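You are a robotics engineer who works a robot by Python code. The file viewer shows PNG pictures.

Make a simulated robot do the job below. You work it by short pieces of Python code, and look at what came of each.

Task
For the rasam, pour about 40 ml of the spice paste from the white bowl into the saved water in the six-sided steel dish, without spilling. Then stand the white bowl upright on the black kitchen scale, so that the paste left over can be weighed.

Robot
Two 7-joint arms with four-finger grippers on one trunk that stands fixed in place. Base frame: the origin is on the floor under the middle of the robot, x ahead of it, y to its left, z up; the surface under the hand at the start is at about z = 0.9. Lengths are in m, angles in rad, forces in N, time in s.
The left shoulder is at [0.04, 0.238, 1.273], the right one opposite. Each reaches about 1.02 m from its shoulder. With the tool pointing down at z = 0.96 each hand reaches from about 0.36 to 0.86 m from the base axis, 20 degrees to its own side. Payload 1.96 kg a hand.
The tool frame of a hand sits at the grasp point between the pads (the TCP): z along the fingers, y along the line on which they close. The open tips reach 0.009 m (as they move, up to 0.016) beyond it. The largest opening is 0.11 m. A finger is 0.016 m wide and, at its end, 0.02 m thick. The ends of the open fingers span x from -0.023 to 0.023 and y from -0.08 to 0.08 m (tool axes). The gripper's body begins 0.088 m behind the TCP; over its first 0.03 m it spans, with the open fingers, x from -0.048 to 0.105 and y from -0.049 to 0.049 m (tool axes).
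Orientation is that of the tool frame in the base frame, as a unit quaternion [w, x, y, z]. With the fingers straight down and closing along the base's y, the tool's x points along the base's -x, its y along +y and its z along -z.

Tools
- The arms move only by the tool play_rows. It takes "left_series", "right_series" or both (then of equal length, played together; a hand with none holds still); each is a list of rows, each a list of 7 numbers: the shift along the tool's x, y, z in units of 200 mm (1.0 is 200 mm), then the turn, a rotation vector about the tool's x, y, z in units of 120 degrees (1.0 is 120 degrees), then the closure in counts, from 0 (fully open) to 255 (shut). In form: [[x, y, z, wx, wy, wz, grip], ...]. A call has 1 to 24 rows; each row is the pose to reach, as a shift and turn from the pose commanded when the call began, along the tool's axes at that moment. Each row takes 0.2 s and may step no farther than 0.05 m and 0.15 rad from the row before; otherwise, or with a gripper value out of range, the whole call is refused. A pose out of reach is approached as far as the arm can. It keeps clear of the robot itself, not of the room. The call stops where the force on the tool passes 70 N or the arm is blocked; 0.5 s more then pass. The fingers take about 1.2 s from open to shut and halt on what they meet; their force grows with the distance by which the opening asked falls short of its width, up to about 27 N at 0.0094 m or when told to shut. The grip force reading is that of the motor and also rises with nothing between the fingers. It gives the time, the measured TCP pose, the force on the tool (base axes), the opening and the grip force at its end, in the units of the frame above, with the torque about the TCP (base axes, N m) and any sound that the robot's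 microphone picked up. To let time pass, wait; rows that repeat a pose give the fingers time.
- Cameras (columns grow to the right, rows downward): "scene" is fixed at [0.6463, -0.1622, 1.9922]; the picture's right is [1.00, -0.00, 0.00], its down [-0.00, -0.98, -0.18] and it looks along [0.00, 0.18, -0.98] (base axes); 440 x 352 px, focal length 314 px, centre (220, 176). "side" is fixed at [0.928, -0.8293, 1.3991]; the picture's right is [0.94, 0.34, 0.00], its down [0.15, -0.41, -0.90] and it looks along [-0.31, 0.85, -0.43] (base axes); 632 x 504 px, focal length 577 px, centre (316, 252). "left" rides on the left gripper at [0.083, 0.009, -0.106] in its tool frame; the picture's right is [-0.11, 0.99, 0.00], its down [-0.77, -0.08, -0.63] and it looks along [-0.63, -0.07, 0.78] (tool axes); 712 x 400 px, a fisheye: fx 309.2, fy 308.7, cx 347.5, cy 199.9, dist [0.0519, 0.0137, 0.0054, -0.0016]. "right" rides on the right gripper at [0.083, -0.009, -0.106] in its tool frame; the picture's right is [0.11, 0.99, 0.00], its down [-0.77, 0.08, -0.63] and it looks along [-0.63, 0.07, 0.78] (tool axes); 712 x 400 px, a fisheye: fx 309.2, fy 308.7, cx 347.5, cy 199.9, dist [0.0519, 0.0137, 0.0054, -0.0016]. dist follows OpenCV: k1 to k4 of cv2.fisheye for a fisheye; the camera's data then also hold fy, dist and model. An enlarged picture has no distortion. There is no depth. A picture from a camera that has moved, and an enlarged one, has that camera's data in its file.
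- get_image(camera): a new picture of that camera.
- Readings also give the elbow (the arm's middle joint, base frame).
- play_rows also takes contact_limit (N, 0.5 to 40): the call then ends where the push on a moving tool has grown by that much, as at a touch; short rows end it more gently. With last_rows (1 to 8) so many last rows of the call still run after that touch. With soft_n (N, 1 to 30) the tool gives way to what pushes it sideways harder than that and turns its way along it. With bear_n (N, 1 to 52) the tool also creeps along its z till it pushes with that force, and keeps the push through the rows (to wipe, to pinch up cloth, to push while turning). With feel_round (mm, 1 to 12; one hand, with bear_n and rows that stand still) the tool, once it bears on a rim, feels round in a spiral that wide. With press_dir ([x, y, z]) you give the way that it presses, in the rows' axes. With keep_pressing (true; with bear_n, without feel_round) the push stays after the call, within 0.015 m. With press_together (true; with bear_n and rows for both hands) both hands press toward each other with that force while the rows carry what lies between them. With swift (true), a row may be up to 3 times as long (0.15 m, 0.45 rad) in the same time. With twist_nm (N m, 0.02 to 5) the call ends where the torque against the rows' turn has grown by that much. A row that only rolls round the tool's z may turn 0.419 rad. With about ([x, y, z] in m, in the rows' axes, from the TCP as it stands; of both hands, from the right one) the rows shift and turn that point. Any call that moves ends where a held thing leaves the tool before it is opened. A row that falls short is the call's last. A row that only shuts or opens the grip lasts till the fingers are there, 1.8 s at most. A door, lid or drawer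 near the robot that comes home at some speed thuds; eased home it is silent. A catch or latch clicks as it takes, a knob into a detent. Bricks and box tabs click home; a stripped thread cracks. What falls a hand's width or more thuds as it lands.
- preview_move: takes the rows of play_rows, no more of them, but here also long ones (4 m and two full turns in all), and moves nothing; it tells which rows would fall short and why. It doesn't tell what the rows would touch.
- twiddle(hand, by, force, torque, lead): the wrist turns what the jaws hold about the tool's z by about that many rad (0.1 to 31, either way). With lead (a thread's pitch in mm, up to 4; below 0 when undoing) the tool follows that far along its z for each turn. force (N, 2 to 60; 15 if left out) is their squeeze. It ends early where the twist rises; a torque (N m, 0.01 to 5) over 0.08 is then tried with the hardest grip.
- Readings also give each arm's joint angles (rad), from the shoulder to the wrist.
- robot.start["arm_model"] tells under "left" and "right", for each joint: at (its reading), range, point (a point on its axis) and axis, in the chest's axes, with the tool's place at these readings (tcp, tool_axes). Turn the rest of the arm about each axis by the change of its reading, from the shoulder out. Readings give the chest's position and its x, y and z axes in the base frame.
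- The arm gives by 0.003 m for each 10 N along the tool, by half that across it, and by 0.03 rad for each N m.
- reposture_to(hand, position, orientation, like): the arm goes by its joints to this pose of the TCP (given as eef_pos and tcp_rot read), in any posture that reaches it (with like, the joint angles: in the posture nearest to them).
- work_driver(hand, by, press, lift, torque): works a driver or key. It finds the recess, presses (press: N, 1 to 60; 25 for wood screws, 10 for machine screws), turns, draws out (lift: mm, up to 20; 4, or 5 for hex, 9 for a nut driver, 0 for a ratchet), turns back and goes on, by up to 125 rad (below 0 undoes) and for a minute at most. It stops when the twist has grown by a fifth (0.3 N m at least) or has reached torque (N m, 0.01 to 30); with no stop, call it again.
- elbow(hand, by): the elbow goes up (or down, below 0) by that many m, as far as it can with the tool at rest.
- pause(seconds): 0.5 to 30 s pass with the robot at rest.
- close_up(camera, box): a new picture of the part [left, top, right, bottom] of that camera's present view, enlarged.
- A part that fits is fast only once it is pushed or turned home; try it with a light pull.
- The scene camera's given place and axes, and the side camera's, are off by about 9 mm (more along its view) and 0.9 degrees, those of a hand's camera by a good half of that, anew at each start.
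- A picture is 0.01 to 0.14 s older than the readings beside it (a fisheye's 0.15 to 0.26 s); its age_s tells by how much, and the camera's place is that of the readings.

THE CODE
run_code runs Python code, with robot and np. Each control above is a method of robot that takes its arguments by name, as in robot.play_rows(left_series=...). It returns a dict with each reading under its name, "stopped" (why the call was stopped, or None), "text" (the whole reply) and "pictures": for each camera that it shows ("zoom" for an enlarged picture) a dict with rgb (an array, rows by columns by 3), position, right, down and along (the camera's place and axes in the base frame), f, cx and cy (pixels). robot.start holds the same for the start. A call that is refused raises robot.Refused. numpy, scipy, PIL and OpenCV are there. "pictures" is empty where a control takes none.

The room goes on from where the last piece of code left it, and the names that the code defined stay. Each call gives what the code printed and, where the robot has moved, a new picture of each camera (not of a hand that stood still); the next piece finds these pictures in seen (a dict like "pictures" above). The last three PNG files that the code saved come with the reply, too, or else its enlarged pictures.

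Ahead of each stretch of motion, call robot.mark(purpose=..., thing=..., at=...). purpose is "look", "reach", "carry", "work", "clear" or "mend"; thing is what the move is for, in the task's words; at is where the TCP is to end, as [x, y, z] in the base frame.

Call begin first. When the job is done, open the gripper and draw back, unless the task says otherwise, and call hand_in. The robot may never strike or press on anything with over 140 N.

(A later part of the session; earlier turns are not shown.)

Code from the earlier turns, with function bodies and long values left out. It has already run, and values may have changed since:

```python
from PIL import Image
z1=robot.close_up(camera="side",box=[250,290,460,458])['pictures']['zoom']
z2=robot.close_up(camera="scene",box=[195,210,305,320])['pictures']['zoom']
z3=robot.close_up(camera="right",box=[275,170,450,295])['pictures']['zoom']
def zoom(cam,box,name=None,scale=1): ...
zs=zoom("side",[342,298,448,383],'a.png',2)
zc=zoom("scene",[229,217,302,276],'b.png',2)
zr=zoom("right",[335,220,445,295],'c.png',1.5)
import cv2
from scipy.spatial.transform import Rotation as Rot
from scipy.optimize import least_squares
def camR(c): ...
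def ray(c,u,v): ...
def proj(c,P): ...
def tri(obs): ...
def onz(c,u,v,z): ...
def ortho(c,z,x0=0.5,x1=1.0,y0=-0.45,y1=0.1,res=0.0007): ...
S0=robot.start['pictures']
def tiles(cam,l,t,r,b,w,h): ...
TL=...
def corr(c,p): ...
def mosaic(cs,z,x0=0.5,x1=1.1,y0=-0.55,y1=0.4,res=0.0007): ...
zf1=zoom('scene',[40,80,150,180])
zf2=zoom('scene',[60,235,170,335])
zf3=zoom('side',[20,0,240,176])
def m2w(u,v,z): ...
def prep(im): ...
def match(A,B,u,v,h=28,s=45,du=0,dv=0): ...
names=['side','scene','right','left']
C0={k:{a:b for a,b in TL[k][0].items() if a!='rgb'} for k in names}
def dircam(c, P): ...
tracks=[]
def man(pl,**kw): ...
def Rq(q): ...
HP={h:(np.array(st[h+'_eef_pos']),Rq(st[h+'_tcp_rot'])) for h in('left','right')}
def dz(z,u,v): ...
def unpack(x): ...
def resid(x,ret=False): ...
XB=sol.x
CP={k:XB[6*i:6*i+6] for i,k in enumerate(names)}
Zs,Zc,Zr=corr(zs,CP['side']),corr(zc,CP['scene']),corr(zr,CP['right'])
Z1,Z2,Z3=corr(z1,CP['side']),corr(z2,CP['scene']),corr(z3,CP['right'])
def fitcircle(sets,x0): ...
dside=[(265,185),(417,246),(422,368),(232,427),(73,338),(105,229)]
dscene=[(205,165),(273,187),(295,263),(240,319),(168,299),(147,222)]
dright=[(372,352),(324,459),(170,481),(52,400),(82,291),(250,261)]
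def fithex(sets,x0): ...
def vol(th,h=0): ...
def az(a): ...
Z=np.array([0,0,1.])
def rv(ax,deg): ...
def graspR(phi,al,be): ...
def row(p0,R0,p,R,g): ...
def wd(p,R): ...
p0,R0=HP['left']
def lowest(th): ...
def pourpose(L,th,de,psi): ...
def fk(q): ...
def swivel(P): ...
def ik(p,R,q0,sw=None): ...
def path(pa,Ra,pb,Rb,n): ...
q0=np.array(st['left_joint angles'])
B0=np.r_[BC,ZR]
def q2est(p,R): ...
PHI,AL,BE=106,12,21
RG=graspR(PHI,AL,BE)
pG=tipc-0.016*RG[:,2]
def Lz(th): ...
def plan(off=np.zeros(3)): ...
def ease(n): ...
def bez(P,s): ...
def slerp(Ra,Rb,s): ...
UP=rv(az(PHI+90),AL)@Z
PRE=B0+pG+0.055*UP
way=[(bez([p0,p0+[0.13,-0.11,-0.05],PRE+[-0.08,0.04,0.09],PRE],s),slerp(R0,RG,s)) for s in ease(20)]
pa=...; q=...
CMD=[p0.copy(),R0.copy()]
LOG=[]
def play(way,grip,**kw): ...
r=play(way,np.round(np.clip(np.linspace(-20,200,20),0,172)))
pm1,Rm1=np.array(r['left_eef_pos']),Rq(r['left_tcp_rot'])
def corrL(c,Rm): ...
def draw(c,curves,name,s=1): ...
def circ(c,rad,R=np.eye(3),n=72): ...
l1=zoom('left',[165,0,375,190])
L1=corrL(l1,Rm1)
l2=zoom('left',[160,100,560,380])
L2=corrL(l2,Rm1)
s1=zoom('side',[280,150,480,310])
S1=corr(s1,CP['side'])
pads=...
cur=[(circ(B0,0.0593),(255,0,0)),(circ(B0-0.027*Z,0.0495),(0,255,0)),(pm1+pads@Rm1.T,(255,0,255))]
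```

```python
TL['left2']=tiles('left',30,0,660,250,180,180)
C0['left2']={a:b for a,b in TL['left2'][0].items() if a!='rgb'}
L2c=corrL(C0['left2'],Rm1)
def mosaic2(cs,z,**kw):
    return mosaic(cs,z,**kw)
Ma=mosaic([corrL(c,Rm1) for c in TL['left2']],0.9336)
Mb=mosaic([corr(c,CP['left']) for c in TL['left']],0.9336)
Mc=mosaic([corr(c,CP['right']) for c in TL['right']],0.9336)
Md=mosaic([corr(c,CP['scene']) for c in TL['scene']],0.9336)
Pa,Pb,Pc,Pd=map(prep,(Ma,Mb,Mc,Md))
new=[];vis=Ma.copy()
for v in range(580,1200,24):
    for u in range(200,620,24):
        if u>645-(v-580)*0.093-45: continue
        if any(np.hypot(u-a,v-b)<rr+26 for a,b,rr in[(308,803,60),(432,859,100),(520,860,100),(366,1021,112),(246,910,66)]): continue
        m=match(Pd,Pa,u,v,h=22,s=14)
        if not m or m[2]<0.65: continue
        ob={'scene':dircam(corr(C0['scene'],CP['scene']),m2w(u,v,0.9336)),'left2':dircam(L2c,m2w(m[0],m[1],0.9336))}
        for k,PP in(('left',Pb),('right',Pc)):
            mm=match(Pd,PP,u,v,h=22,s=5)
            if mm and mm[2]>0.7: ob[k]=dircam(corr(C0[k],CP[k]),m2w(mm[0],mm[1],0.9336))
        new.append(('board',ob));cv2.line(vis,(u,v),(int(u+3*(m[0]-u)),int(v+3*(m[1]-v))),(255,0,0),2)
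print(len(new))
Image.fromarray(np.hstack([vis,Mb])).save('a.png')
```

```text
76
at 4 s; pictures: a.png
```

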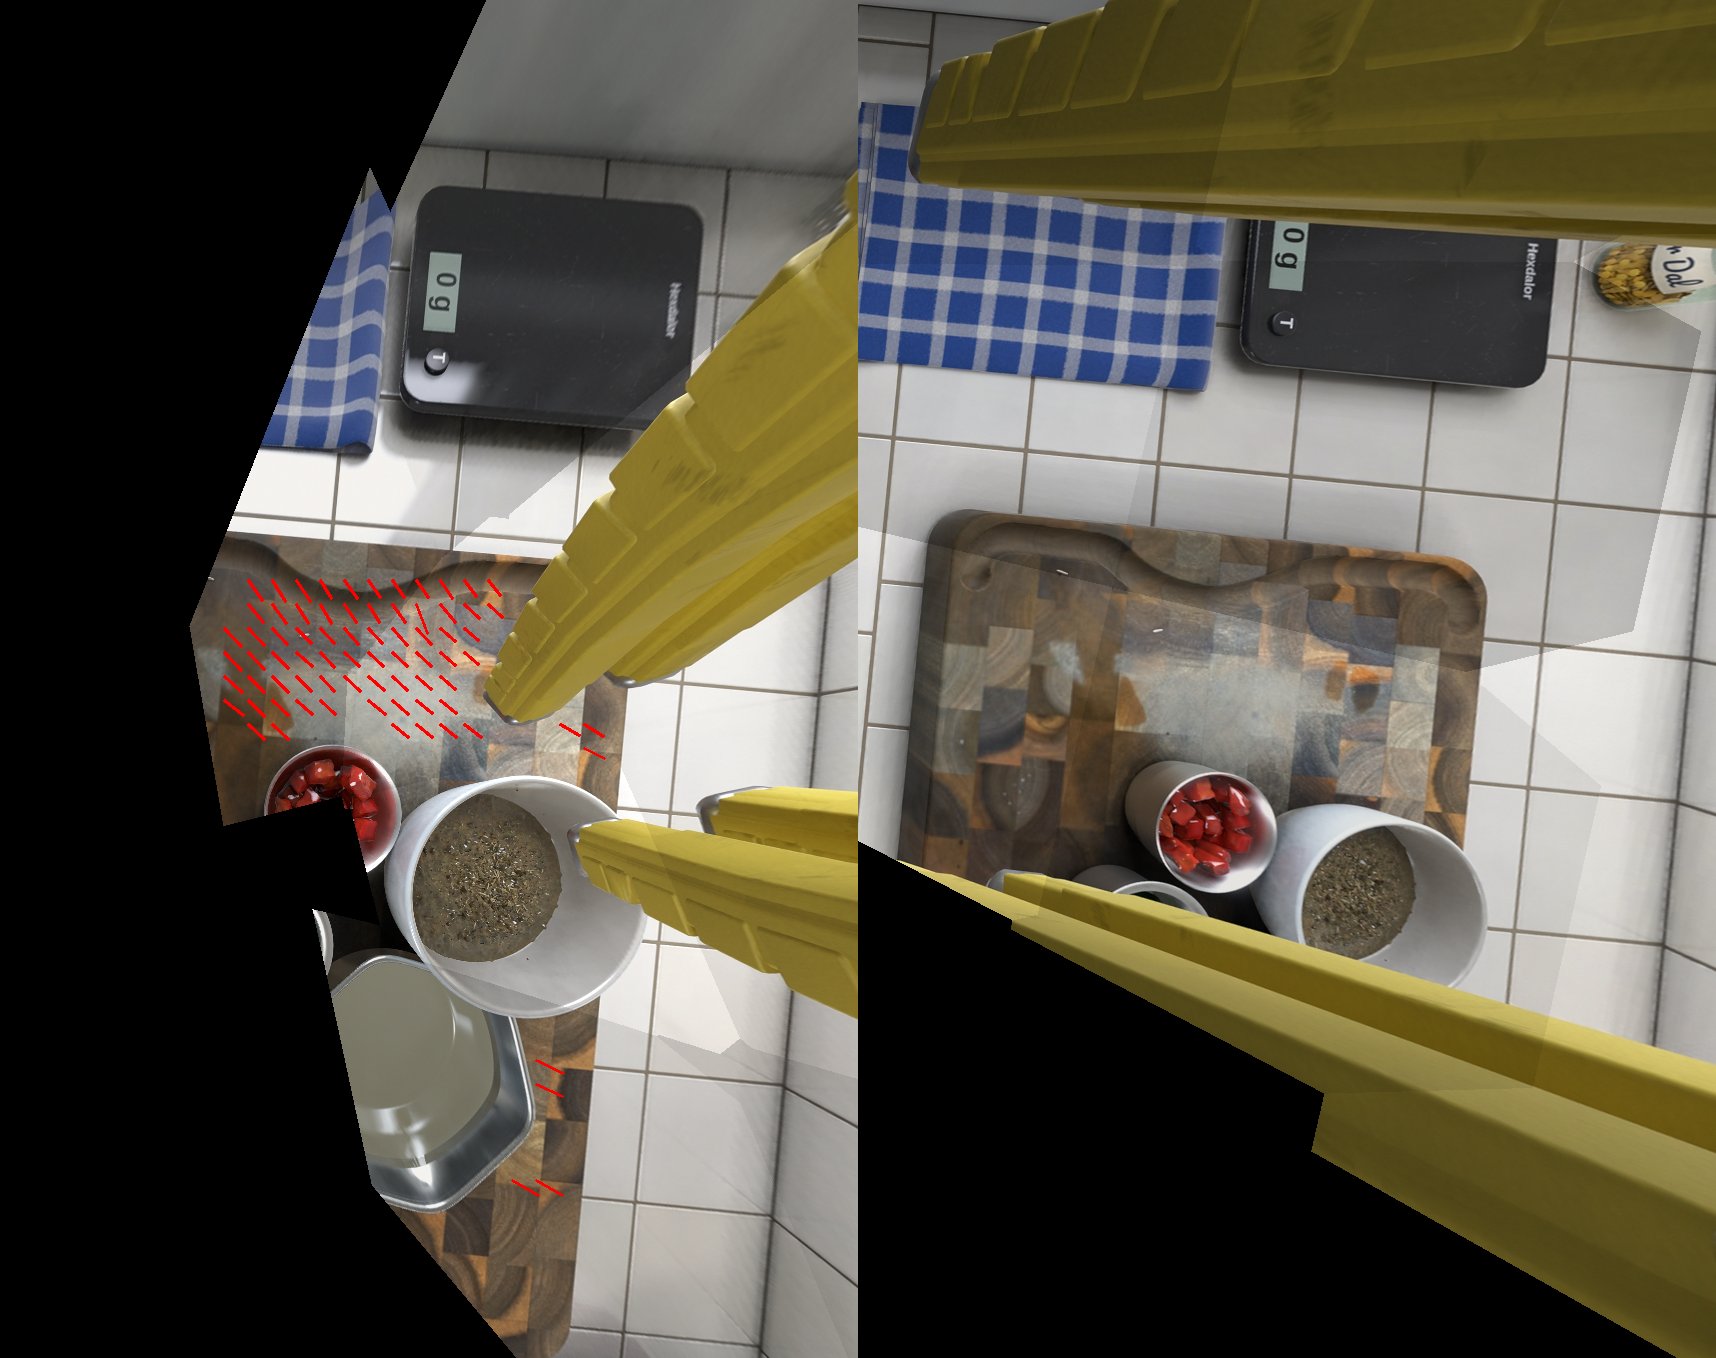

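```python
def addl2(idx,u,v): tracks[idx][1]['left2']=dircam(L2c,m2w(u,v,0.9336))
addl2(-5,423,331);addl2(-4,455,333);addl2(-3,430,252);addl2(-2,461,255);addl2(-13,333,524);addl2(-12,455,535);addl2(-6,653,1073)
TR=tracks+new
marks=[]
def mk(cam,pose,z,s,ou,ov,sy,lst):
    for nm,sx,u,v in lst: marks.append((cam,pose,nm,sx,sy,dz(z,(u-ou)/s,(v-ov)/s)))
HP['left2']=(pm1,Rm1)
mk('side','left2',s1,2,0,0,-1,[(0,1,447,240),(0,-1,585,190),(1,1,487,352),(1,-1,625,302),(2,1,490,428),(3,1,528,414),(3,-1,632,378),(2,-1,672,364)])
mk('side','right',zf3,1.5,660,0,-1,[(0,1,752,88),(0,-1,837,90),(1,1,772,190),(1,-1,856,195),(2,1,767,240),(3,1,791,242),(3,-1,852,246),(2,-1,876,249)])
mk('scene','left',zf1,1.5,0,0,-1,[(1,1,80,282),(1,-1,159,289),(2,1,113,311),(3,1,138,314),(3,-1,193,318),(2,-1,217,321)])
mk('scene','right',zf2,1.5,0,528,1,[(1,1,277,733),(1,-1,357,742),(2,1,296,718),(3,1,319,720),(3,-1,376,727),(2,-1,397,729)])
N5=names+['left2']
OB=np.zeros((len(TR),5,3));MS=np.zeros((len(TR),5));PL=np.array([{'board':0,'counter':1,'scale':2,None:-1}[t[0]] for t in TR])
for i,(pl,ob) in enumerate(TR):
    for k,d in ob.items(): OB[i,N5.index(k)]=d;MS[i,N5.index(k)]=1
def cams2(x):
    cs={k:corr(C0[k],x[6*i:6*i+6]) for i,k in enumerate(names)}
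    T=Rm1@R0.T;pl=np.r_[T@x[18:21],T@x[21:24]]+x[27:33]
    cs['left2']=corr(C0['left2'],pl);return cs,pl
WT=np.ones(len(TR))
def resid2(x,ret=False):
    cs,_=cams2(x);RR=np.array([camR(cs[k]) for k in N5]);O=np.array([cs[k]['position'] for k in N5])
    d=np.einsum('kij,nkj->nki',RR,OB);d/=np.maximum(np.linalg.norm(d,axis=2,keepdims=True),1e-9)
    Mx=(np.eye(3)-d[...,:,None]*d[...,None,:])*MS[...,None,None]
    A=Mx.sum(1);b=np.einsum('nkij,kj->ni',Mx,O);w=1e4*(PL>=0);A[:,2,2]+=w;b[:,2]+=w*x[24:27][PL]
    P=np.linalg.solve(A,b[...,None])[...,0]
    e=np.einsum('nkij,nkj->nki',Mx,P[:,None]-O[None])
    mp=x[33:45].reshape(4,3);em=[]
    for cam,pose,nm,sx,sy,dd_ in marks:
        Q=HP[pose][0]+HP[pose][1]@(mp[nm]*[sx,sy,1]);em.append(np.cross(RR[N5.index(cam)]@dd_,Q-cs[cam]['position']))
    em=np.array(em);pr=[]
    for i in range(4):
        s=1 if i<2 else .55;pr+=list(x[6*i:6*i+3]/(0.006*s))+list(x[6*i+3:6*i+6]/(0.0095*s))
    pr+=list(x[27:30]/0.0005)+list(x[30:33]/0.0015)
    if ret: return e,em,P
    return np.r_[(e*WT[:,None,None]).ravel()/0.0005,em.ravel()/0.0007,pr]
x=np.r_[XB[:27],np.zeros(6),0.015,0.047,-0.13,0.015,0.047,-0.105,0.019,0.049,-0.088,0.011,0.049,-0.088]
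for it in range(3):
    sol2=least_squares(resid2,x,x_scale=0.01);x=sol2.x;e,em,P=resid2(x,True)
    WT=(np.linalg.norm(e,axis=2).max(1)<0.0009)*1.
X2=x;print(x[:24].reshape(4,6).round(4),x[24:27].round(4),x[27:33].round(4),x[33:].reshape(4,3).round(4))
print(WT.mean(),np.sqrt((e**2).sum()/MS.sum()),(np.linalg.norm(em,axis=1)*1000).round(1))
print(np.sqrt(np.diag(np.linalg.inv(sol2.jac.T@sol2.jac)))[:27].round(4))
CP={k:x[6*i:6*i+6] for i,k in enumerate(names)};PL2=cams2(x)[1]
Zs,Zc,Zr=corr(zs,CP['side']),corr(zc,CP['scene']),corr(zr,CP['right'])
Z1,Z2,Z3=corr(z1,CP['side']),corr(z2,CP['scene']),corr(z3,CP['right'])
L1=corr(l1,PL2);L2=corr(l2,PL2)
print('rim outer',fitcircle([(Zs,2,[(97,385),(150,257),(300,163),(450,123),(600,115),(800,138),(1000,212),(1130,320),(1190,440)]),
 (Zc,2,[(202,372),(431,138),(659,372),(440,607),(268,205),(596,208),(595,538)]),
 (Zr,1.5,[(211,600),(280,716),(480,772),(680,738),(790,655),(830,555)]),(L1,1.5,[(110,440),(165,605),(285,750),(480,868),(800,909),(915,845),(964,720)])],[0.8,-0.2,0.98,0.06]))
print('chilli',fitcircle([(Z1,1,[(191,85),(215,54),(270,42),(320,51),(230,124),(275,131)]),(Z2,1,[(135,82),(175,41),(215,82),(175,122)]),(Z3,1,[(470,305),(565,235),(655,295),(560,370)])],[0.72,-0.17,0.97,0.04])[0])
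DCS=np.array([tri([(Z1,*a),(Z2,*b),(Z3,*c)])[0] for a,b,c in zip(dside,dscene,dright)]);print('dish',DCS.mean(0))
# finger side view, on tool plane x=0.023
def fingerview(c,pm,Rm,xx=0.023):
    ys=np.arange(-0.09,0.09,0.00015);zs_=np.arange(-0.10,0.03,0.00015);Y,ZZ=np.meshgrid(ys,zs_)
    uv=proj(c,pm+np.c_[np.full(Y.size,xx),Y.ravel(),ZZ.ravel()]@Rm.T).astype(np.float32)-0.5
    im=cv2.remap(c['rgb'],uv[:,0].reshape(Y.shape),uv[:,1].reshape(Y.shape),cv2.INTER_CUBIC)
    im=np.clip(im*1.4,0,255).astype(np.uint8)
    for y in range(-80,90,10):
        for z in range(-90,30,10):
            u,v=int((y+90)/0.15),int((z+100)/0.15);cv2.circle(im,(u,v),2,(255,0,0) if y*z==0 else (0,0,255),-1)
    return im
Image.fromarray(fingerview(L2,pm1,Rm1)).save('a.png')
Image.fromarray(fingerview(corr(S0['left'],CP['left']),p0,R0)).save('b.png')
```

```text
[[-0.0062 -0.0003  0.0026  0.0041  0.0078  0.0016]
 [ 0.015   0.001  -0.0105  0.002  -0.0027 -0.012 ]
 [-0.0034  0.0013 -0.001   0.0068 -0.0013 -0.0003]
 [ 0.0003 -0.0013  0.0096 -0.0014  0.0051 -0.0078]] [ 0.9337  0.7766 -2.5275] [-0.0023 -0.     -0.0005  0.0017  0.005   0.0001] [[ 0.0144  0.0439 -0.1326]
 [ 0.0146  0.0423 -0.1111]
 [ 0.0193  0.0453 -0.095 ]
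 [ 0.0108  0.0452 -0.0949]]
0.9333333333333333 0.31289557715754024 [1.  0.9 1.8 1.6 1.1 0.6 0.7 0.4 0.9 0.7 3.2 3.3 1.5 1.5 1.5 1.2 6.6 6.8
 1.8 2.7 2.1 2.7 3.7 3.1 1.6 1.8 2.2 1.7]
Traceback (most recent call last):
  File "code18", line 44, in <module>
    print(np.sqrt(np.diag(np.linalg.inv(sol2.jac.T@sol2.jac)))[:27].round(4))
                          ~~~~~~~~~~~~~^^^^^^^^^^^^^^^^^^^^^
numpy.linalg.LinAlgError: Singular matrix
at 4 s; pictures: none, as the robot has not moved
```

```python
marks=[(c,p,(0 if (c=='scene' and n==1) else n),sx,sy,d) for c,p,n,sx,sy,d in marks]
poses=['left','right','left2']
def cams3(x):
    cs={k:corr(C0[k],x[6*i:6*i+6]) for i,k in enumerate(names[:2])}
    sl={k:x[45+6*i:51+6*i] for i,k in enumerate(poses[:2])};sl['left2']=x[27:33]
    T=Rm1@R0.T
    pp={'left':x[18:24]+sl['left'],'right':x[12:18]+sl['right'],'left2':np.r_[T@x[18:21],T@x[21:24]]+sl['left2']}
    for k in poses: cs[k]=corr(C0[k],pp[k])
    return cs,pp,sl
def resid3(x,ret=False):
    cs,pp,sl=cams3(x);RR=np.array([camR(cs[k]) for k in N5]);O=np.array([cs[k]['position'] for k in N5])
    ob=OB.copy();fs=1+x[[57,58,59,60,60]];ob[:,:2,2]*=fs[:2]
    for j in(2,3,4):
        rr=np.hypot(OB[:,j,0],OB[:,j,1]);th=np.arctan2(rr,OB[:,j,2])/fs[j];ob[:,j,:2]*=(np.sin(th)/np.maximum(rr,1e-9))[:,None];ob[:,j,2]=np.cos(th)
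    d=np.einsum('kij,nkj->nki',RR,ob);d/=np.maximum(np.linalg.norm(d,axis=2,keepdims=True),1e-9)
    Mx=(np.eye(3)-d[...,:,None]*d[...,None,:])*MS[...,None,None]
    A=Mx.sum(1);b=np.einsum('nkij,kj->ni',Mx,O);w=1e4*(PL>=0);A[:,2,2]+=w;b[:,2]+=w*x[24:27][PL]
    P=np.linalg.solve(A,b[...,None])[...,0]
    e=np.einsum('nkij,nkj->nki',Mx,P[:,None]-O[None])
    mp=x[33:45].reshape(4,3);em=[]
    for cam,pose,nm,sx,sy,dd_ in marks:
        Q=HP[pose][0]+HP[pose][1]@(mp[nm]*[sx,sy,1]);Q=Q+sl[pose][:3]+np.cross(sl[pose][3:],Q-C0[pose]['position'])
        j=N5.index(cam);em.append(np.cross(RR[j]@(dd_*[1,1,fs[j]]),Q-cs[cam]['position']))
    em=np.array(em);pr=[]
    for i in range(4):
        s=1 if i<2 else .55;pr+=list(x[6*i:6*i+3]/(0.006*s))+list(x[6*i+3:6*i+6]/(0.0095*s))
    for k in poses: pr+=list(sl[k][:3]/0.001)+list(sl[k][3:]/0.002)
    pr+=list(x[57:61]/FS)
    if ret: return e,em,P
    return np.r_[(e*WT[:,None,None]).ravel()/0.0005,em.ravel()/0.0007,pr]
for FS in(0.005,1e-5):
    WT=np.ones(len(TR))
    x=np.r_[XB[:27],np.zeros(6),X2[33:45],np.zeros(16)]
    for it in range(2):
        sol2=least_squares(resid3,x,x_scale=0.01);x=sol2.x;e,em,P=resid3(x,True)
        WT=np.where(PL==0,(np.linalg.norm(e,axis=2).max(1)<0.0009)*1.,1.)
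    print(sol2.cost,x[:24].reshape(4,6).round(4),x[24:27].round(4),x[27:33].round(4),x[45:57].round(4),x[57:].round(4),x[33:45].reshape(4,3).round(4))
    print(WT.mean(),np.sqrt((e**2).sum()/MS.sum()),(np.linalg.norm(em,axis=1)*1000).round(1),(np.linalg.norm(e,axis=2).max(1)[PL!=0]*1000).round(1))
X3=x;_,pp,_=cams3(x)
CP={'side':x[:6],'scene':x[6:12],'right':pp['right'],'left':pp['left']};PL2=pp['left2']
Zs,Zc,Zr=corr(zs,CP['side']),corr(zc,CP['scene']),corr(zr,CP['right'])
Z1,Z2,Z3=corr(z1,CP['side']),corr(z2,CP['scene']),corr(z3,CP['right'])
L1=corr(l1,PL2);L2=corr(l2,PL2)
print('rim outer',fitcircle([(Zs,2,[(97,385),(150,257),(300,163),(450,123),(600,115),(800,138),(1000,212),(1130,320),(1190,440)]),
 (Zc,2,[(202,372),(431,138),(659,372),(440,607),(268,205),(596,208),(595,538)]),
 (Zr,1.5,[(211,600),(280,716),(480,772),(680,738),(790,655),(830,555)]),(L1,1.5,[(110,440),(165,605),(285,750),(480,868),(800,909),(915,845),(964,720)])],[0.8,-0.2,0.98,0.06]))
print('chilli',fitcircle([(Z1,1,[(191,85),(215,54),(270,42),(320,51),(230,124),(275,131)]),(Z2,1,[(135,82),(175,41),(215,82),(175,122)]),(Z3,1,[(470,305),(565,235),(655,295),(560,370)])],[0.72,-0.17,0.97,0.04])[0])
DCS=np.array([tri([(Z1,*a),(Z2,*b),(Z3,*c)])[0] for a,b,c in zip(dside,dscene,dright)]);print('dish',DCS.mean(0))
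def fingerview(c,pm,Rm,xx=0.023):
    ys=np.arange(-0.09,0.09,0.00015);zs_=np.arange(-0.10,0.03,0.00015);Y,ZZ=np.meshgrid(ys,zs_)
    uv=proj(c,pm+np.c_[np.full(Y.size,xx),Y.ravel(),ZZ.ravel()]@Rm.T).astype(np.float32)-0.5
    im=cv2.remap(c['rgb'],uv[:,0].reshape(Y.shape),uv[:,1].reshape(Y.shape),cv2.INTER_CUBIC)
    im=np.clip(im*1.4,0,255).astype(np.uint8)
    for y in range(-80,90,10):
        for z in range(-90,30,10):
            u,v=int((y+90)/0.15),int((z+100)/0.15);cv2.circle(im,(u,v),2,(255,0,0) if y*z==0 else (0,0,255),-1)
    return im
Image.fromarray(fingerview(L2,pm1,Rm1)).save('a.png')
Image.fromarray(fingerview(corr(S0['left'],CP['left']),p0,R0)).save('b.png')
```

```text
4769.5141209258945 [[-0.0257  0.0095  0.0137  0.0033  0.0183 -0.0104]
 [-0.0224  0.0312  0.0218 -0.0561 -0.0337 -0.0268]
 [ 0.0179 -0.0018  0.0129 -0.0115  0.0014 -0.0303]
 [-0.0119 -0.0129  0.0104  0.0118 -0.0458  0.0009]] [0.9718 0.9404 0.958 ] [-0.0077 -0.0025  0.0017  0.0211 -0.0067  0.0367] [ 0.0127 -0.0108  0.0022 -0.0259  0.0154 -0.0254 -0.0037  0.0121 -0.0049
 -0.0007  0.0015  0.0032] [ 0.0478  0.0964 -0.0024  0.0761] [[ 0.0133  0.0402 -0.1433]
 [ 0.0136  0.0382 -0.1208]
 [ 0.0179  0.0404 -0.1077]
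 [ 0.01    0.0404 -0.1077]]
0.5450980392156862 0.004052149705810374 [2.4 1.3 2.4 1.6 2.5 2.7 1.7 1.7 1.7 1.9 1.4 1.6 1.1 1.  0.9 0.7 3.1 1.5
 3.5 4.  2.4 2.6 2.5 1.7 1.3 1.  0.5 0.8] [ 2.7  1.8  1.7  4.8  2.   0.4  0.7  1.7  3.2 25.1  1.7  2.8  1.   2.3
  1.4]
4842.763377530451 [[-0.0485  0.027   0.0247  0.0093  0.0184 -0.0155]
 [-0.0142  0.0211 -0.0246 -0.0319 -0.0152 -0.0327]
 [ 0.0021  0.0002  0.0402 -0.0033 -0.001  -0.0277]
 [-0.0008 -0.0115  0.0139  0.0072 -0.0472 -0.0169]] [0.9945 0.9633 0.9802] [-0.0092  0.0035 -0.0007  0.0233 -0.0272  0.0287] [ 0.0163 -0.0113  0.0059 -0.0172  0.0338 -0.0157 -0.0054  0.0065 -0.0052
  0.0007  0.0021  0.0005] [ 0.  0. -0.  0.] [[ 0.0132  0.0475 -0.1701]
 [ 0.0137  0.046  -0.1482]
 [ 0.0177  0.0474 -0.1354]
 [ 0.0099  0.0474 -0.1354]]
0.5490196078431373 0.004827158564545578 [3.3 2.1 2.4 1.  2.3 2.3 0.9 0.9 1.5 1.7 1.4 1.8 0.5 0.4 0.3 0.4 3.6 1.8
 2.3 2.7 1.2 1.3 1.1 0.5 1.3 1.1 0.7 1.2] [ 1.3  0.8  4.5  3.3  1.6  1.3  0.7  2.2  2.4 25.7  4.   4.6  4.6  5.9
  0.9]
rim outer (array([ 0.7751, -0.2008,  1.0351,  0.0546]), array([  5.5,   6.4,   6.3,   6.1,   4.8,   3.1,   0.3,  -2.4,  -2.4,
         2.9, -11.7,   2.9,  14.4,  -7.2,  -5.6,  11.2,  15.9,  20.2,
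        16. ,   8.1,  -2.1, -10. , -20.8, -29.1, -27.7, -16.7,   0.6,
         4.5,   6.4]))
chilli [ 0.6935 -0.1757  1.0256  0.0368]
dish [ 0.72833333 -0.31923333  1.02773333]
at 4 s; pictures: a.png, b.png
```

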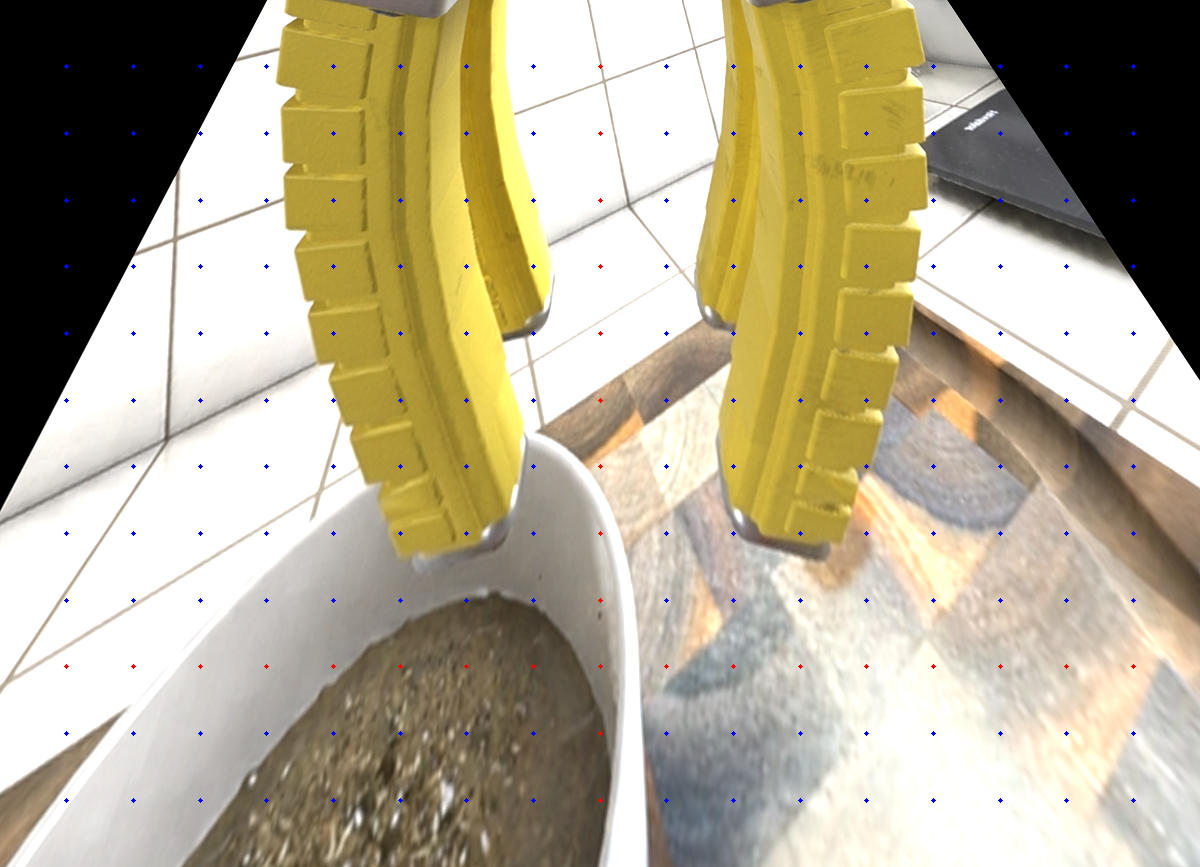

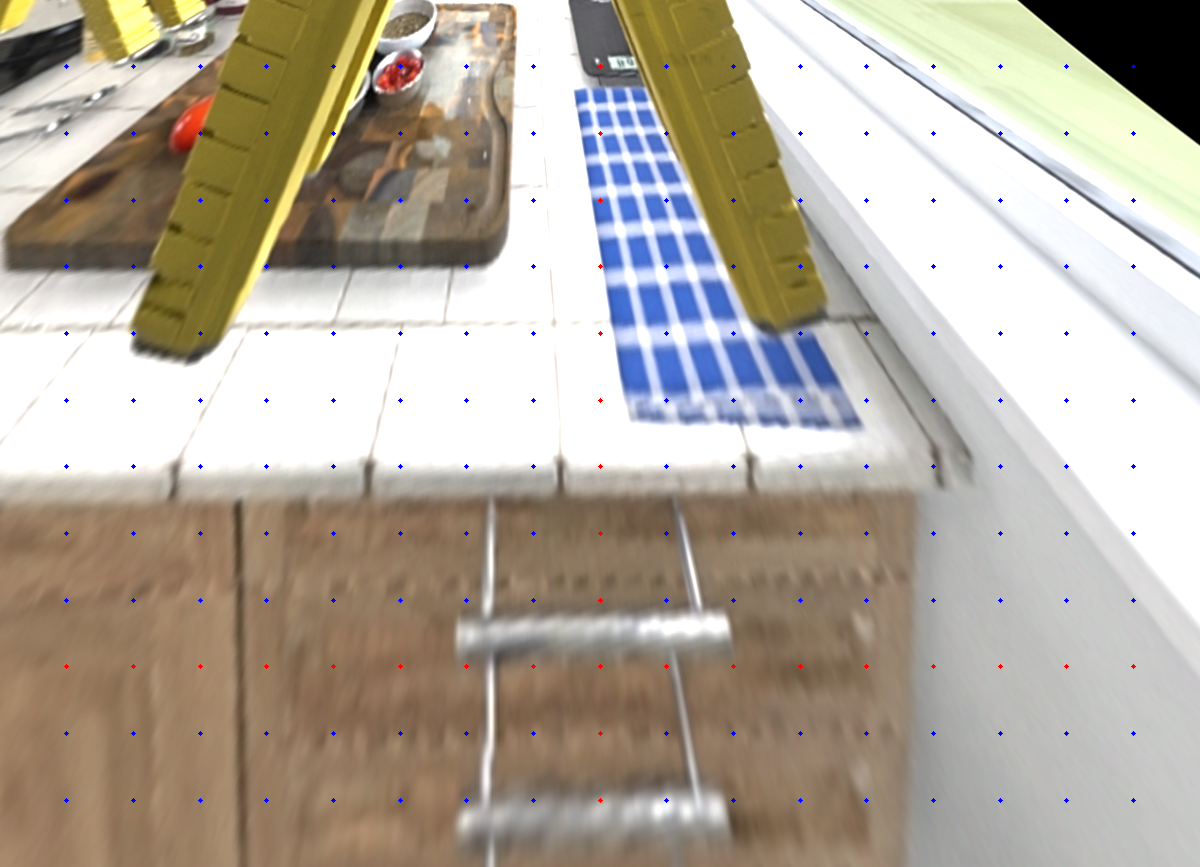

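```python
i=len(tracks)-6;MS[i,4]=0;OB[i,4]=0
for FS in(0.005,1e-5):
    WT=np.ones(len(TR))
    x=np.r_[XB[:27],np.zeros(6),X2[33:45],np.zeros(16)]
    for it in range(2):
        sol2=least_squares(resid3,x,x_scale=0.01);x=sol2.x;e,em,P=resid3(x,True)
        WT=np.where(PL==0,(np.linalg.norm(e,axis=2).max(1)<0.0009)*1.,1.)
    print(sol2.cost,x[:24].reshape(4,6).round(4),x[24:27].round(4),x[27:33].round(4),x[45:57].round(4),x[57:].round(4),x[33:45].reshape(4,3).round(4))
    print(WT.mean(),np.sqrt((e**2).sum()/MS.sum()),(np.linalg.norm(em,axis=1)*1000).round(1),(np.linalg.norm(e,axis=2).max(1)[PL!=0]*1000).round(1))
X3=x;_,pp,_=cams3(x)
CP={'side':x[:6],'scene':x[6:12],'right':pp['right'],'left':pp['left']};PL2=pp['left2']
Zs,Zc,Zr=corr(zs,CP['side']),corr(zc,CP['scene']),corr(zr,CP['right'])
Z1,Z2,Z3=corr(z1,CP['side']),corr(z2,CP['scene']),corr(z3,CP['right'])
L1=corr(l1,PL2);L2=corr(l2,PL2)
print('rim outer',fitcircle([(Zs,2,[(97,385),(150,257),(300,163),(450,123),(600,115),(800,138),(1000,212),(1130,320),(1190,440)]),
 (Zc,2,[(202,372),(431,138),(659,372),(440,607),(268,205),(596,208),(595,538)]),
 (Zr,1.5,[(211,600),(280,716),(480,772),(680,738),(790,655),(830,555)]),(L1,1.5,[(110,440),(165,605),(285,750),(480,868),(800,909),(915,845),(964,720)])],[0.8,-0.2,0.98,0.06]))
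print('chilli',fitcircle([(Z1,1,[(191,85),(215,54),(270,42),(320,51),(230,124),(275,131)]),(Z2,1,[(135,82),(175,41),(215,82),(175,122)]),(Z3,1,[(470,305),(565,235),(655,295),(560,370)])],[0.72,-0.17,0.97,0.04])[0])
DCS=np.array([tri([(Z1,*a),(Z2,*b),(Z3,*c)])[0] for a,b,c in zip(dside,dscene,dright)]);print('dish',DCS.mean(0))
Image.fromarray(fingerview(L2,pm1,Rm1)).save('a.png')
Image.fromarray(fingerview(corr(S0['left'],CP['left']),p0,R0)).save('b.png')
```

```text
101.82271463508089 [[-0.0027 -0.0039  0.001   0.0043  0.0074  0.004 ]
 [ 0.0075  0.0041 -0.0111 -0.0011 -0.0103 -0.0095]
 [-0.0042  0.     -0.0031  0.0056 -0.0017  0.002 ]
 [-0.0033 -0.0011  0.0076  0.0009  0.0057 -0.0057]] [0.9295 0.8936 0.9127] [-0.0001  0.001  -0.0001  0.0011  0.0042 -0.0012] [ 0.0004 -0.0006 -0.     -0.0021 -0.0024  0.0009 -0.0005 -0.0004  0.0004
  0.0006 -0.0001 -0.    ] [-0.0005 -0.002   0.0001  0.002 ] [[ 0.0144  0.0455 -0.13  ]
 [ 0.0146  0.0453 -0.1065]
 [ 0.0193  0.046  -0.0934]
 [ 0.0108  0.0459 -0.0934]]
0.9921568627450981 0.0002400116953536888 [0.7 0.8 0.5 0.7 1.2 0.9 1.  0.9 0.4 0.4 0.5 0.5 0.6 0.5 0.6 0.4 0.9 0.3
 1.1 0.3 1.1 0.6 0.4 0.5 0.4 0.2 0.2 0.4] [0.6 0.4 0.7 2.  1.2 0.2 0.6 0.4 0.3 0.3 0.7 0.4 0.4 0.5 0.2]
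104.07087686880098 [[-0.0031 -0.0035  0.0012  0.0045  0.0072  0.0041]
 [ 0.0093  0.0032 -0.0089 -0.0001 -0.0083 -0.0093]
 [-0.0043  0.0004 -0.0026  0.0058 -0.0015  0.0024]
 [-0.0025 -0.0008  0.0075  0.001   0.0065 -0.0057]] [0.9299 0.894  0.9131] [-0.0003  0.001  -0.      0.0013  0.0041 -0.001 ] [ 0.0004 -0.0005  0.0001 -0.0022 -0.0022  0.0009 -0.0003 -0.0005  0.0001
  0.0007  0.     -0.0001] [-0. -0. -0.  0.] [[ 0.0144  0.0454 -0.1304]
 [ 0.0145  0.0452 -0.1069]
 [ 0.0194  0.0459 -0.0938]
 [ 0.0108  0.0458 -0.0938]]
0.9921568627450981 0.0002432389948669886 [0.7 0.8 0.5 0.7 1.3 0.9 1.1 1.  0.5 0.3 0.5 0.5 0.6 0.5 0.6 0.5 0.7 0.2
 1.2 0.4 1.2 0.7 0.5 0.6 0.4 0.2 0.2 0.3] [0.6 0.5 0.7 2.  1.2 0.2 0.6 0.4 0.3 0.3 0.8 0.5 0.5 0.4 0.3]
rim outer (array([ 0.8024, -0.2013,  0.9857,  0.0594]), array([-0.1, -0.2, -0.3,  0.3,  0.1,  0.4,  0. , -0.9, -0. ,  0.2,  0. ,
        0. ,  0.2, -0.2,  1.3, -0.2, -0. , -0. , -1. ,  0.5, -0.4, -0.2,
        0.1, -0.2,  0.8, -0.1,  0.1,  0. , -0.1]))
chilli [ 0.7151 -0.1619  0.9643  0.0396]
dish [ 0.75586667 -0.31516667  0.96653333]
at 4 s; pictures: a.png, b.png
```

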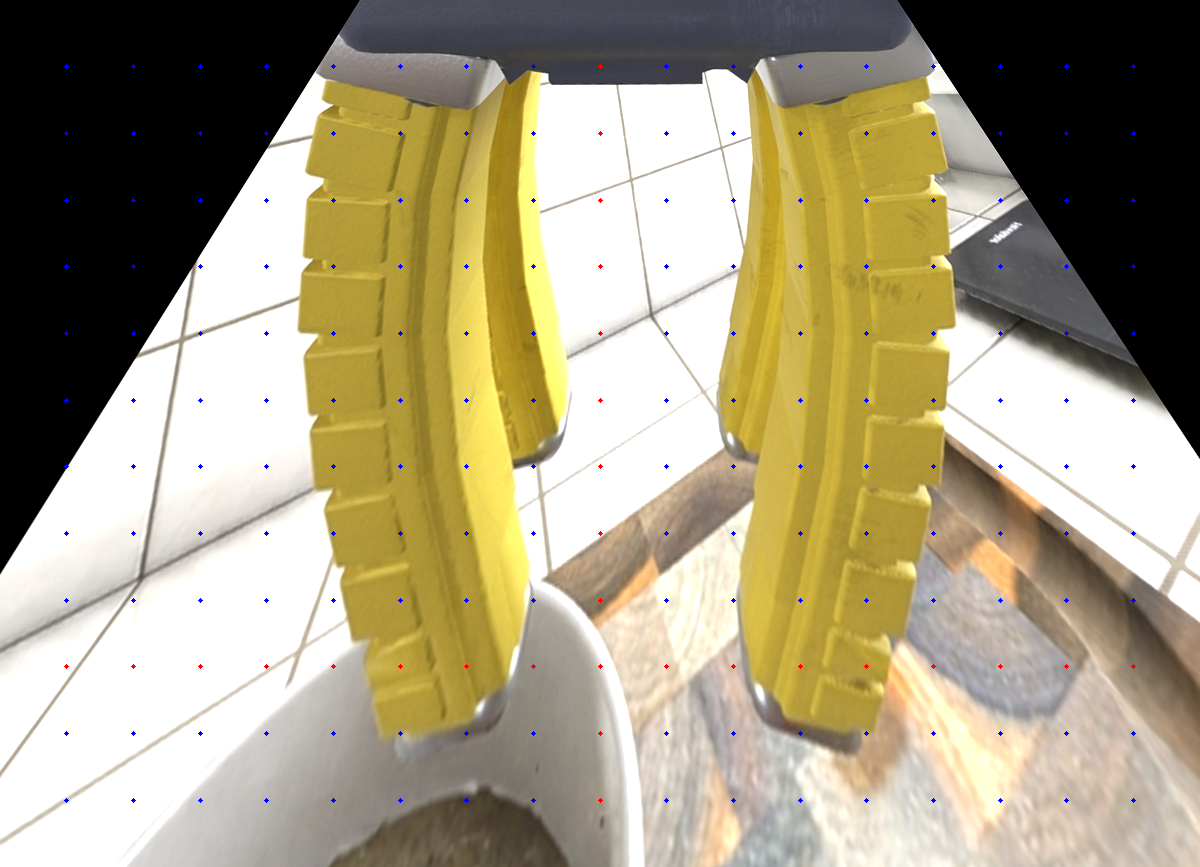

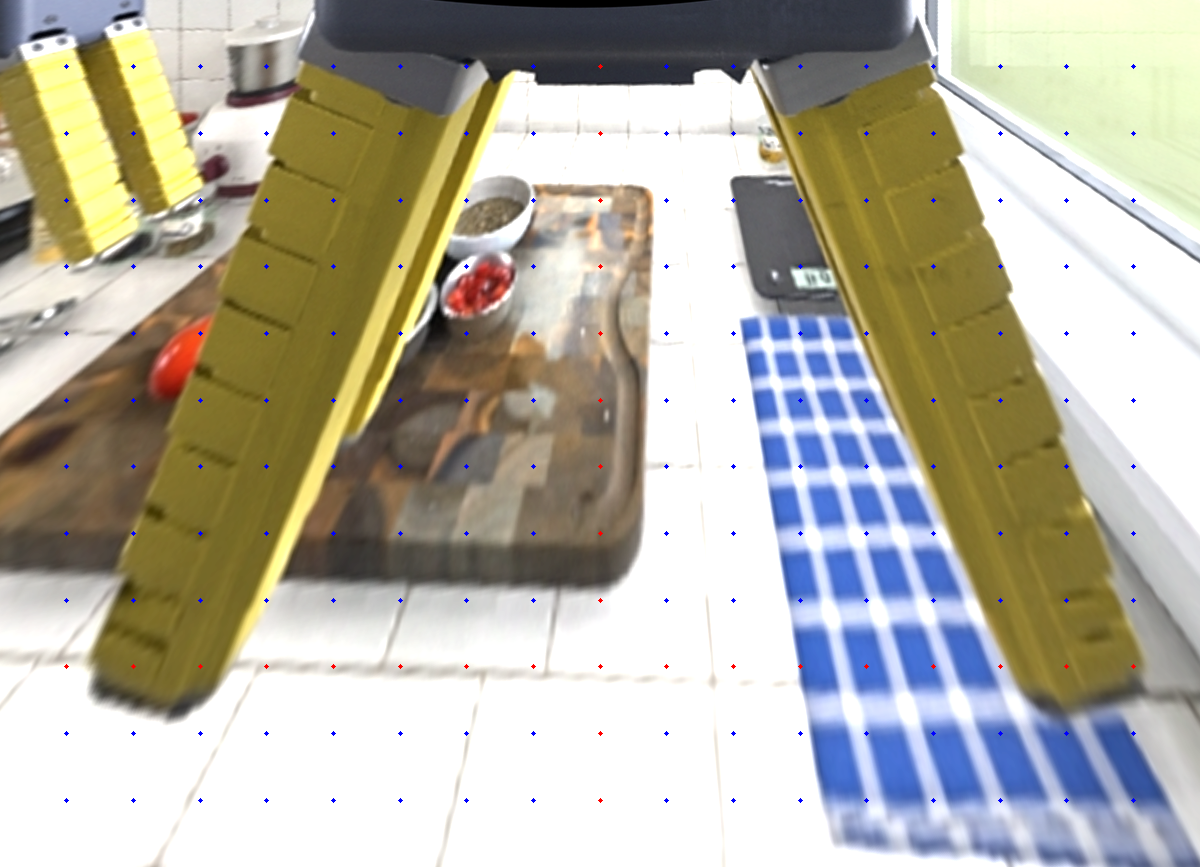

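```python
# tie the left camera to its own fingers (symmetric about tool y=0)
def fv2dir(u,v): return dircam(L2,pm1+Rm1@np.array([0.023,(u-600)*0.00015,v*0.00015-0.1]))
SY=[(fv2dir(*a),fv2dir(*b)) for a,b in[((470,107),(785,107)),((320,75),(933,75)),((500,720),(757,717))]]
def resid4(x):
    T=Rm1@R0.T;c=corr(C0['left2'],np.r_[T@x[18:21],T@x[21:24]]);o=Rm1.T@(c['position']-pm1);Rc=Rm1.T@camR(c);ex=[]
    for a,b in SY:
        A,B=[o+(Rc@d)*(0.023-o[0])/(Rc@d)[0] for d in(a,b)];ex+=[(A[1]+B[1])/2/0.0003,(A[2]-B[2])/0.001]
    return np.r_[resid3(x),ex]
sol2=least_squares(resid4,X3,x_scale=0.01);x=X4=sol2.x
print(sol2.cost,x[:24].reshape(4,6).round(4),x[24:27].round(4),x[27:33].round(4),x[45:57].round(4))
_,pp,_=cams3(x)
CP={'side':x[:6],'scene':x[6:12],'right':pp['right'],'left':x[18:24]};PL2=pp['left2']
Zs,Zc,Zr=corr(zs,CP['side']),corr(zc,CP['scene']),corr(zr,CP['right'])
Z1,Z2,Z3=corr(z1,CP['side']),corr(z2,CP['scene']),corr(z3,CP['right'])
L1=corr(l1,PL2)
lp=[(110,440),(165,605),(285,750),(480,868),(800,909),(915,845),(964,720)]
print('rim outer',fitcircle([(Zs,2,[(97,385),(150,257),(300,163),(450,123),(600,115),(800,138),(1000,212),(1130,320),(1190,440)]),
 (Zc,2,[(202,372),(431,138),(659,372),(440,607),(268,205),(596,208),(595,538)]),
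 (Zr,1.5,[(211,600),(280,716),(480,772),(680,738),(790,655),(830,555)]),(L1,1.5,lp)],[0.8,-0.2,0.98,0.06])[0])
print('chilli',fitcircle([(Z1,1,[(191,85),(215,54),(270,42),(320,51),(230,124),(275,131)]),(Z2,1,[(135,82),(175,41),(215,82),(175,122)]),(Z3,1,[(470,305),(565,235),(655,295),(560,370)])],[0.72,-0.17,0.97,0.04])[0])
DCS=np.array([tri([(Z1,*a),(Z2,*b),(Z3,*c)])[0] for a,b,c in zip(dside,dscene,dright)]);print('dish',DCS.mean(0))
DC=DCS.mean(0)
PHI,AL=107,38
for be in(0,5,10):
  RG=graspR(PHI,AL,be);pG=0.052*az(PHI)-0.019*Z-0.006*RG[:,2];best={}
  print('grasp',q2est(B0+pG,RG))
  for de in(90,105,120,135,150,180):
    for psi in range(-60,80,5):
        L=DC+0.008*az(130)-0.012*az(PHI+de+psi);L[2]=1.014
        o=np.array([q2est(pb+Rb@pG,Rb@RG) for pb,Rb in[pourpose(L,th,de,psi) for th in(22,30,38,46)]])
        sc=min((o[:,0].min()+0.40)/0.1,(0.788-o[:,1].max())/0.025)
        if de not in best or sc>best[de][0]: best[de]=(round(sc,2),psi,o[:,0].round(2),o[:,1].round(3))
  for de,v in best.items(): print(be,de,*v)
```

```text
108.66341318784922 [[-0.0037 -0.0046  0.0027  0.0044  0.0073  0.004 ]
 [ 0.0096  0.0046 -0.0082 -0.0032 -0.0079 -0.0096]
 [-0.0044  0.     -0.0013  0.0054 -0.0014  0.0022]
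 [-0.0026 -0.0038  0.0089  0.0008  0.0064 -0.0058]] [0.932  0.8963 0.9154] [-0.0009  0.0017 -0.0001  0.0011  0.0045 -0.0011] [ 0.0009 -0.0002 -0.0004 -0.0015 -0.0027  0.001  -0.0002 -0.0015  0.0006
  0.0006 -0.0001 -0.0004]
rim outer [ 0.802  -0.2031  0.9878  0.0594]
chilli [ 0.7149 -0.1638  0.9664  0.0395]
dish [ 0.75553333 -0.31685     0.96863333]
grasp (np.float64(-0.02245379916052051), np.float64(0.7581456687273559))
0 90 2.51 15 [-0.12 -0.13 -0.14 -0.15] [0.723 0.713 0.705 0.698]
0 105 2.17 10 [-0.12 -0.14 -0.16 -0.18] [0.728 0.72  0.714 0.709]
0 120 1.65 0 [-0.15 -0.17 -0.19 -0.22] [0.747 0.74  0.734 0.729]
0 135 0.86 -5 [-0.18 -0.22 -0.26 -0.31] [0.759 0.757 0.756 0.757]
0 150 -1.23 -25 [-0.39 -0.43 -0.48 -0.52] [0.817 0.81  0.805 0.802]
0 180 -1.72 25 [-0.16 -0.28 -0.56 -0.57] [0.716 0.751 0.79  0.83 ]
grasp (np.float64(0.016896306421405716), np.float64(0.7425396512607991))
5 90 2.57 10 [-0.13 -0.13 -0.13 -0.14] [0.724 0.713 0.704 0.697]
5 105 2.39 5 [-0.12 -0.13 -0.14 -0.16] [0.727 0.718 0.71  0.703]
5 120 1.92 0 [-0.13 -0.15 -0.18 -0.21] [0.734 0.728 0.723 0.719]
5 135 1.28 -10 [-0.17 -0.2  -0.23 -0.27] [0.756 0.751 0.747 0.745]
5 150 -0.02 -15 [-0.22 -0.27 -0.33 -0.4 ] [0.77  0.77  0.772 0.777]
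5 180 -1.66 5 [-0.15 -0.28 -0.54 -0.57] [0.732 0.761 0.794 0.828]
grasp (np.float64(0.04209491054207476), np.float64(0.7281943184273747))
10 90 2.56 5 [-0.13 -0.12 -0.12 -0.12] [0.724 0.713 0.704 0.696]
10 105 2.46 0 [-0.12 -0.12 -0.13 -0.14] [0.727 0.716 0.707 0.699]
10 120 2.23 -5 [-0.12 -0.13 -0.15 -0.18] [0.732 0.724 0.717 0.711]
10 135 1.62 -10 [-0.14 -0.16 -0.2  -0.24] [0.741 0.737 0.734 0.732]
10 150 0.72 -20 [-0.2  -0.24 -0.28 -0.33] [0.766 0.763 0.762 0.763]
10 180 -1.51 -20 [-0.23 -0.39 -0.5  -0.55] [0.77  0.786 0.805 0.826]
at 4 s; pictures: none, as the robot has not moved
```

```python
B0=np.array([0.802,-0.2031,0.988]);ZB=0.932;ZS=0.9154
PHI,AL,BE=107,38,0;RG=graspR(PHI,AL,BE);pG=0.0553*az(PHI)-0.0155*Z
G=B0+pG
DE,PSI=125,5
keys=[(G,RG),(G+0.05*Z,RG)]
for th in(20,30,40,50,20):
    pb,Rb=pourpose(np.r_[(DC-0.012*az(PHI+DE+PSI))[:2],DC[2]-lowest(th)+0.011],th,DE,PSI);keys.append((pb+Rb@pG,Rb@RG))
Rb=rv(Z,60);keys+=[(G+0.05*Z,RG),(np.array([0.915,0.222,0.971])+Rb@pG,Rb@RG)]
t=robot.preview_move(left_series=[row(*CMD,p,R,190) for p,R in keys])['text'];print(t)
q=np.array(LOG[-1]['left_joint angles']);pa,Ra=CMD
for p,R in keys:
    for a,b in path(pa,Ra,p,R,5): q,e=ik(a,b,q)
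    pa,Ra=p,R;P=fk(q)[2];print(q.round(2),P[3].round(2),P[5].round(2))
if t.startswith('every'):
    pa,Ra=CMD
    n=12;ss=ease(n);sr=np.r_[ease(9),1,1,1]
    way=[(pa+(G-pa)*s,slerp(Ra,RG,u)) for s,u in zip(ss,sr)]
    robot.mark(purpose="reach",thing="white bowl",at=[float(a) for a in G.round(3)])
    r=play(way,190)
    pm,Rm=np.array(r['left_eef_pos']),Rq(r['left_tcp_rot'])
    l3=zoom('left',[130,20,500,330]);L3=corrL(l3,Rm)
    s3=zoom('side',[320,260,480,388]);S3=corr(s3,CP['side'])
    r3=zoom('right',[340,200,480,300]);R3=corr(r3,CP['right'])
    cur=[(circ(B0,0.0593),(255,0,0)),(circ(B0-0.027*Z,0.0495),(0,255,0))]
    draw(L3,cur,'a.png',1.5);draw(S3,cur,'b.png',2);draw(R3,[],'c.png',1.5)
```

```text
every row is in reach
[ 1.27 -0.05 -1.16  0.73 -2.04  1.25 -2.58] [0.46 0.19 1.15] [ 0.74 -0.02  1.15]
[ 1.33 -0.03 -1.17  0.79 -2.04  1.31 -2.54] [0.47 0.19 1.18] [ 0.74 -0.02  1.2 ]
[ 1.43 -0.16 -1.38  0.86 -2.35  1.33 -2.21] [0.47 0.14 1.22] [ 0.68 -0.13  1.23]
[ 1.48 -0.2  -1.49  0.87 -2.44  1.39 -2.17] [0.47 0.12 1.24] [ 0.66 -0.17  1.24]
[ 1.52 -0.25 -1.59  0.86 -2.53  1.45 -2.15] [0.46 0.09 1.25] [ 0.64 -0.2   1.24]
[ 1.56 -0.32 -1.7   0.83 -2.6   1.51 -2.15] [0.45 0.07 1.26] [ 0.62 -0.23  1.23]
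[ 1.43 -0.16 -1.38  0.86 -2.35  1.33 -2.21] [0.47 0.14 1.22] [ 0.68 -0.13  1.23]
[ 1.33 -0.03 -1.16  0.79 -2.05  1.31 -2.54] [0.47 0.19 1.18] [ 0.74 -0.02  1.2 ]
[ 1.14  0.48 -1.06  1.14 -2.6   1.22 -1.54] [0.41 0.42 1.12] [0.72 0.27 1.14]
time: 6.9
left_eef_pos: [0.7876, -0.1493, 0.9729]
left_tcp_rot: [0.048, -0.141, 0.936, -0.321]
left_ft_force: [-0.9, 0.0, -0.6]
left_wrist_torque: [-0.01, 0.0, 0.03]
left_grip_width: 0.03
left_finger_force: 3.4
left_joint angles: [1.279, -0.052, -1.187, 0.717, -2.012, 1.237, -2.581]
left_elbow: [0.4664, 0.1835, 1.1585]
right_eef_pos: [0.4508, -0.2757, 1.2329]
right_tcp_rot: [0.0, 0.061, 0.998, 0.001]
right_ft_force: [-0.4, -1.0, 0.0]
right_wrist_torque: [0.0, 0.0, 0.01]
right_grip_width: 0.1099
right_finger_force: 0.1
right_joint angles: [1.939, 0.948, -1.491, 2.112, -1.974, 2.222, -2.595]
right_elbow: [0.3063, -0.5761, 1.3768]
left joints allow a turn about the tool's z of: [0.349, -5.76]
chest position: [0.0002, -0.0007, 1.2733]
chest axes: [[1.0, 0.0, 0.0], [0.0, 1.0, 0.0], [0.0, 0.0, 1.0]]
err mm [1.8 0.9 0.4] deg [0.13 0.08 0.12]
at 7 s; pictures: scene, left, side, a.png, b.png, c.png
```

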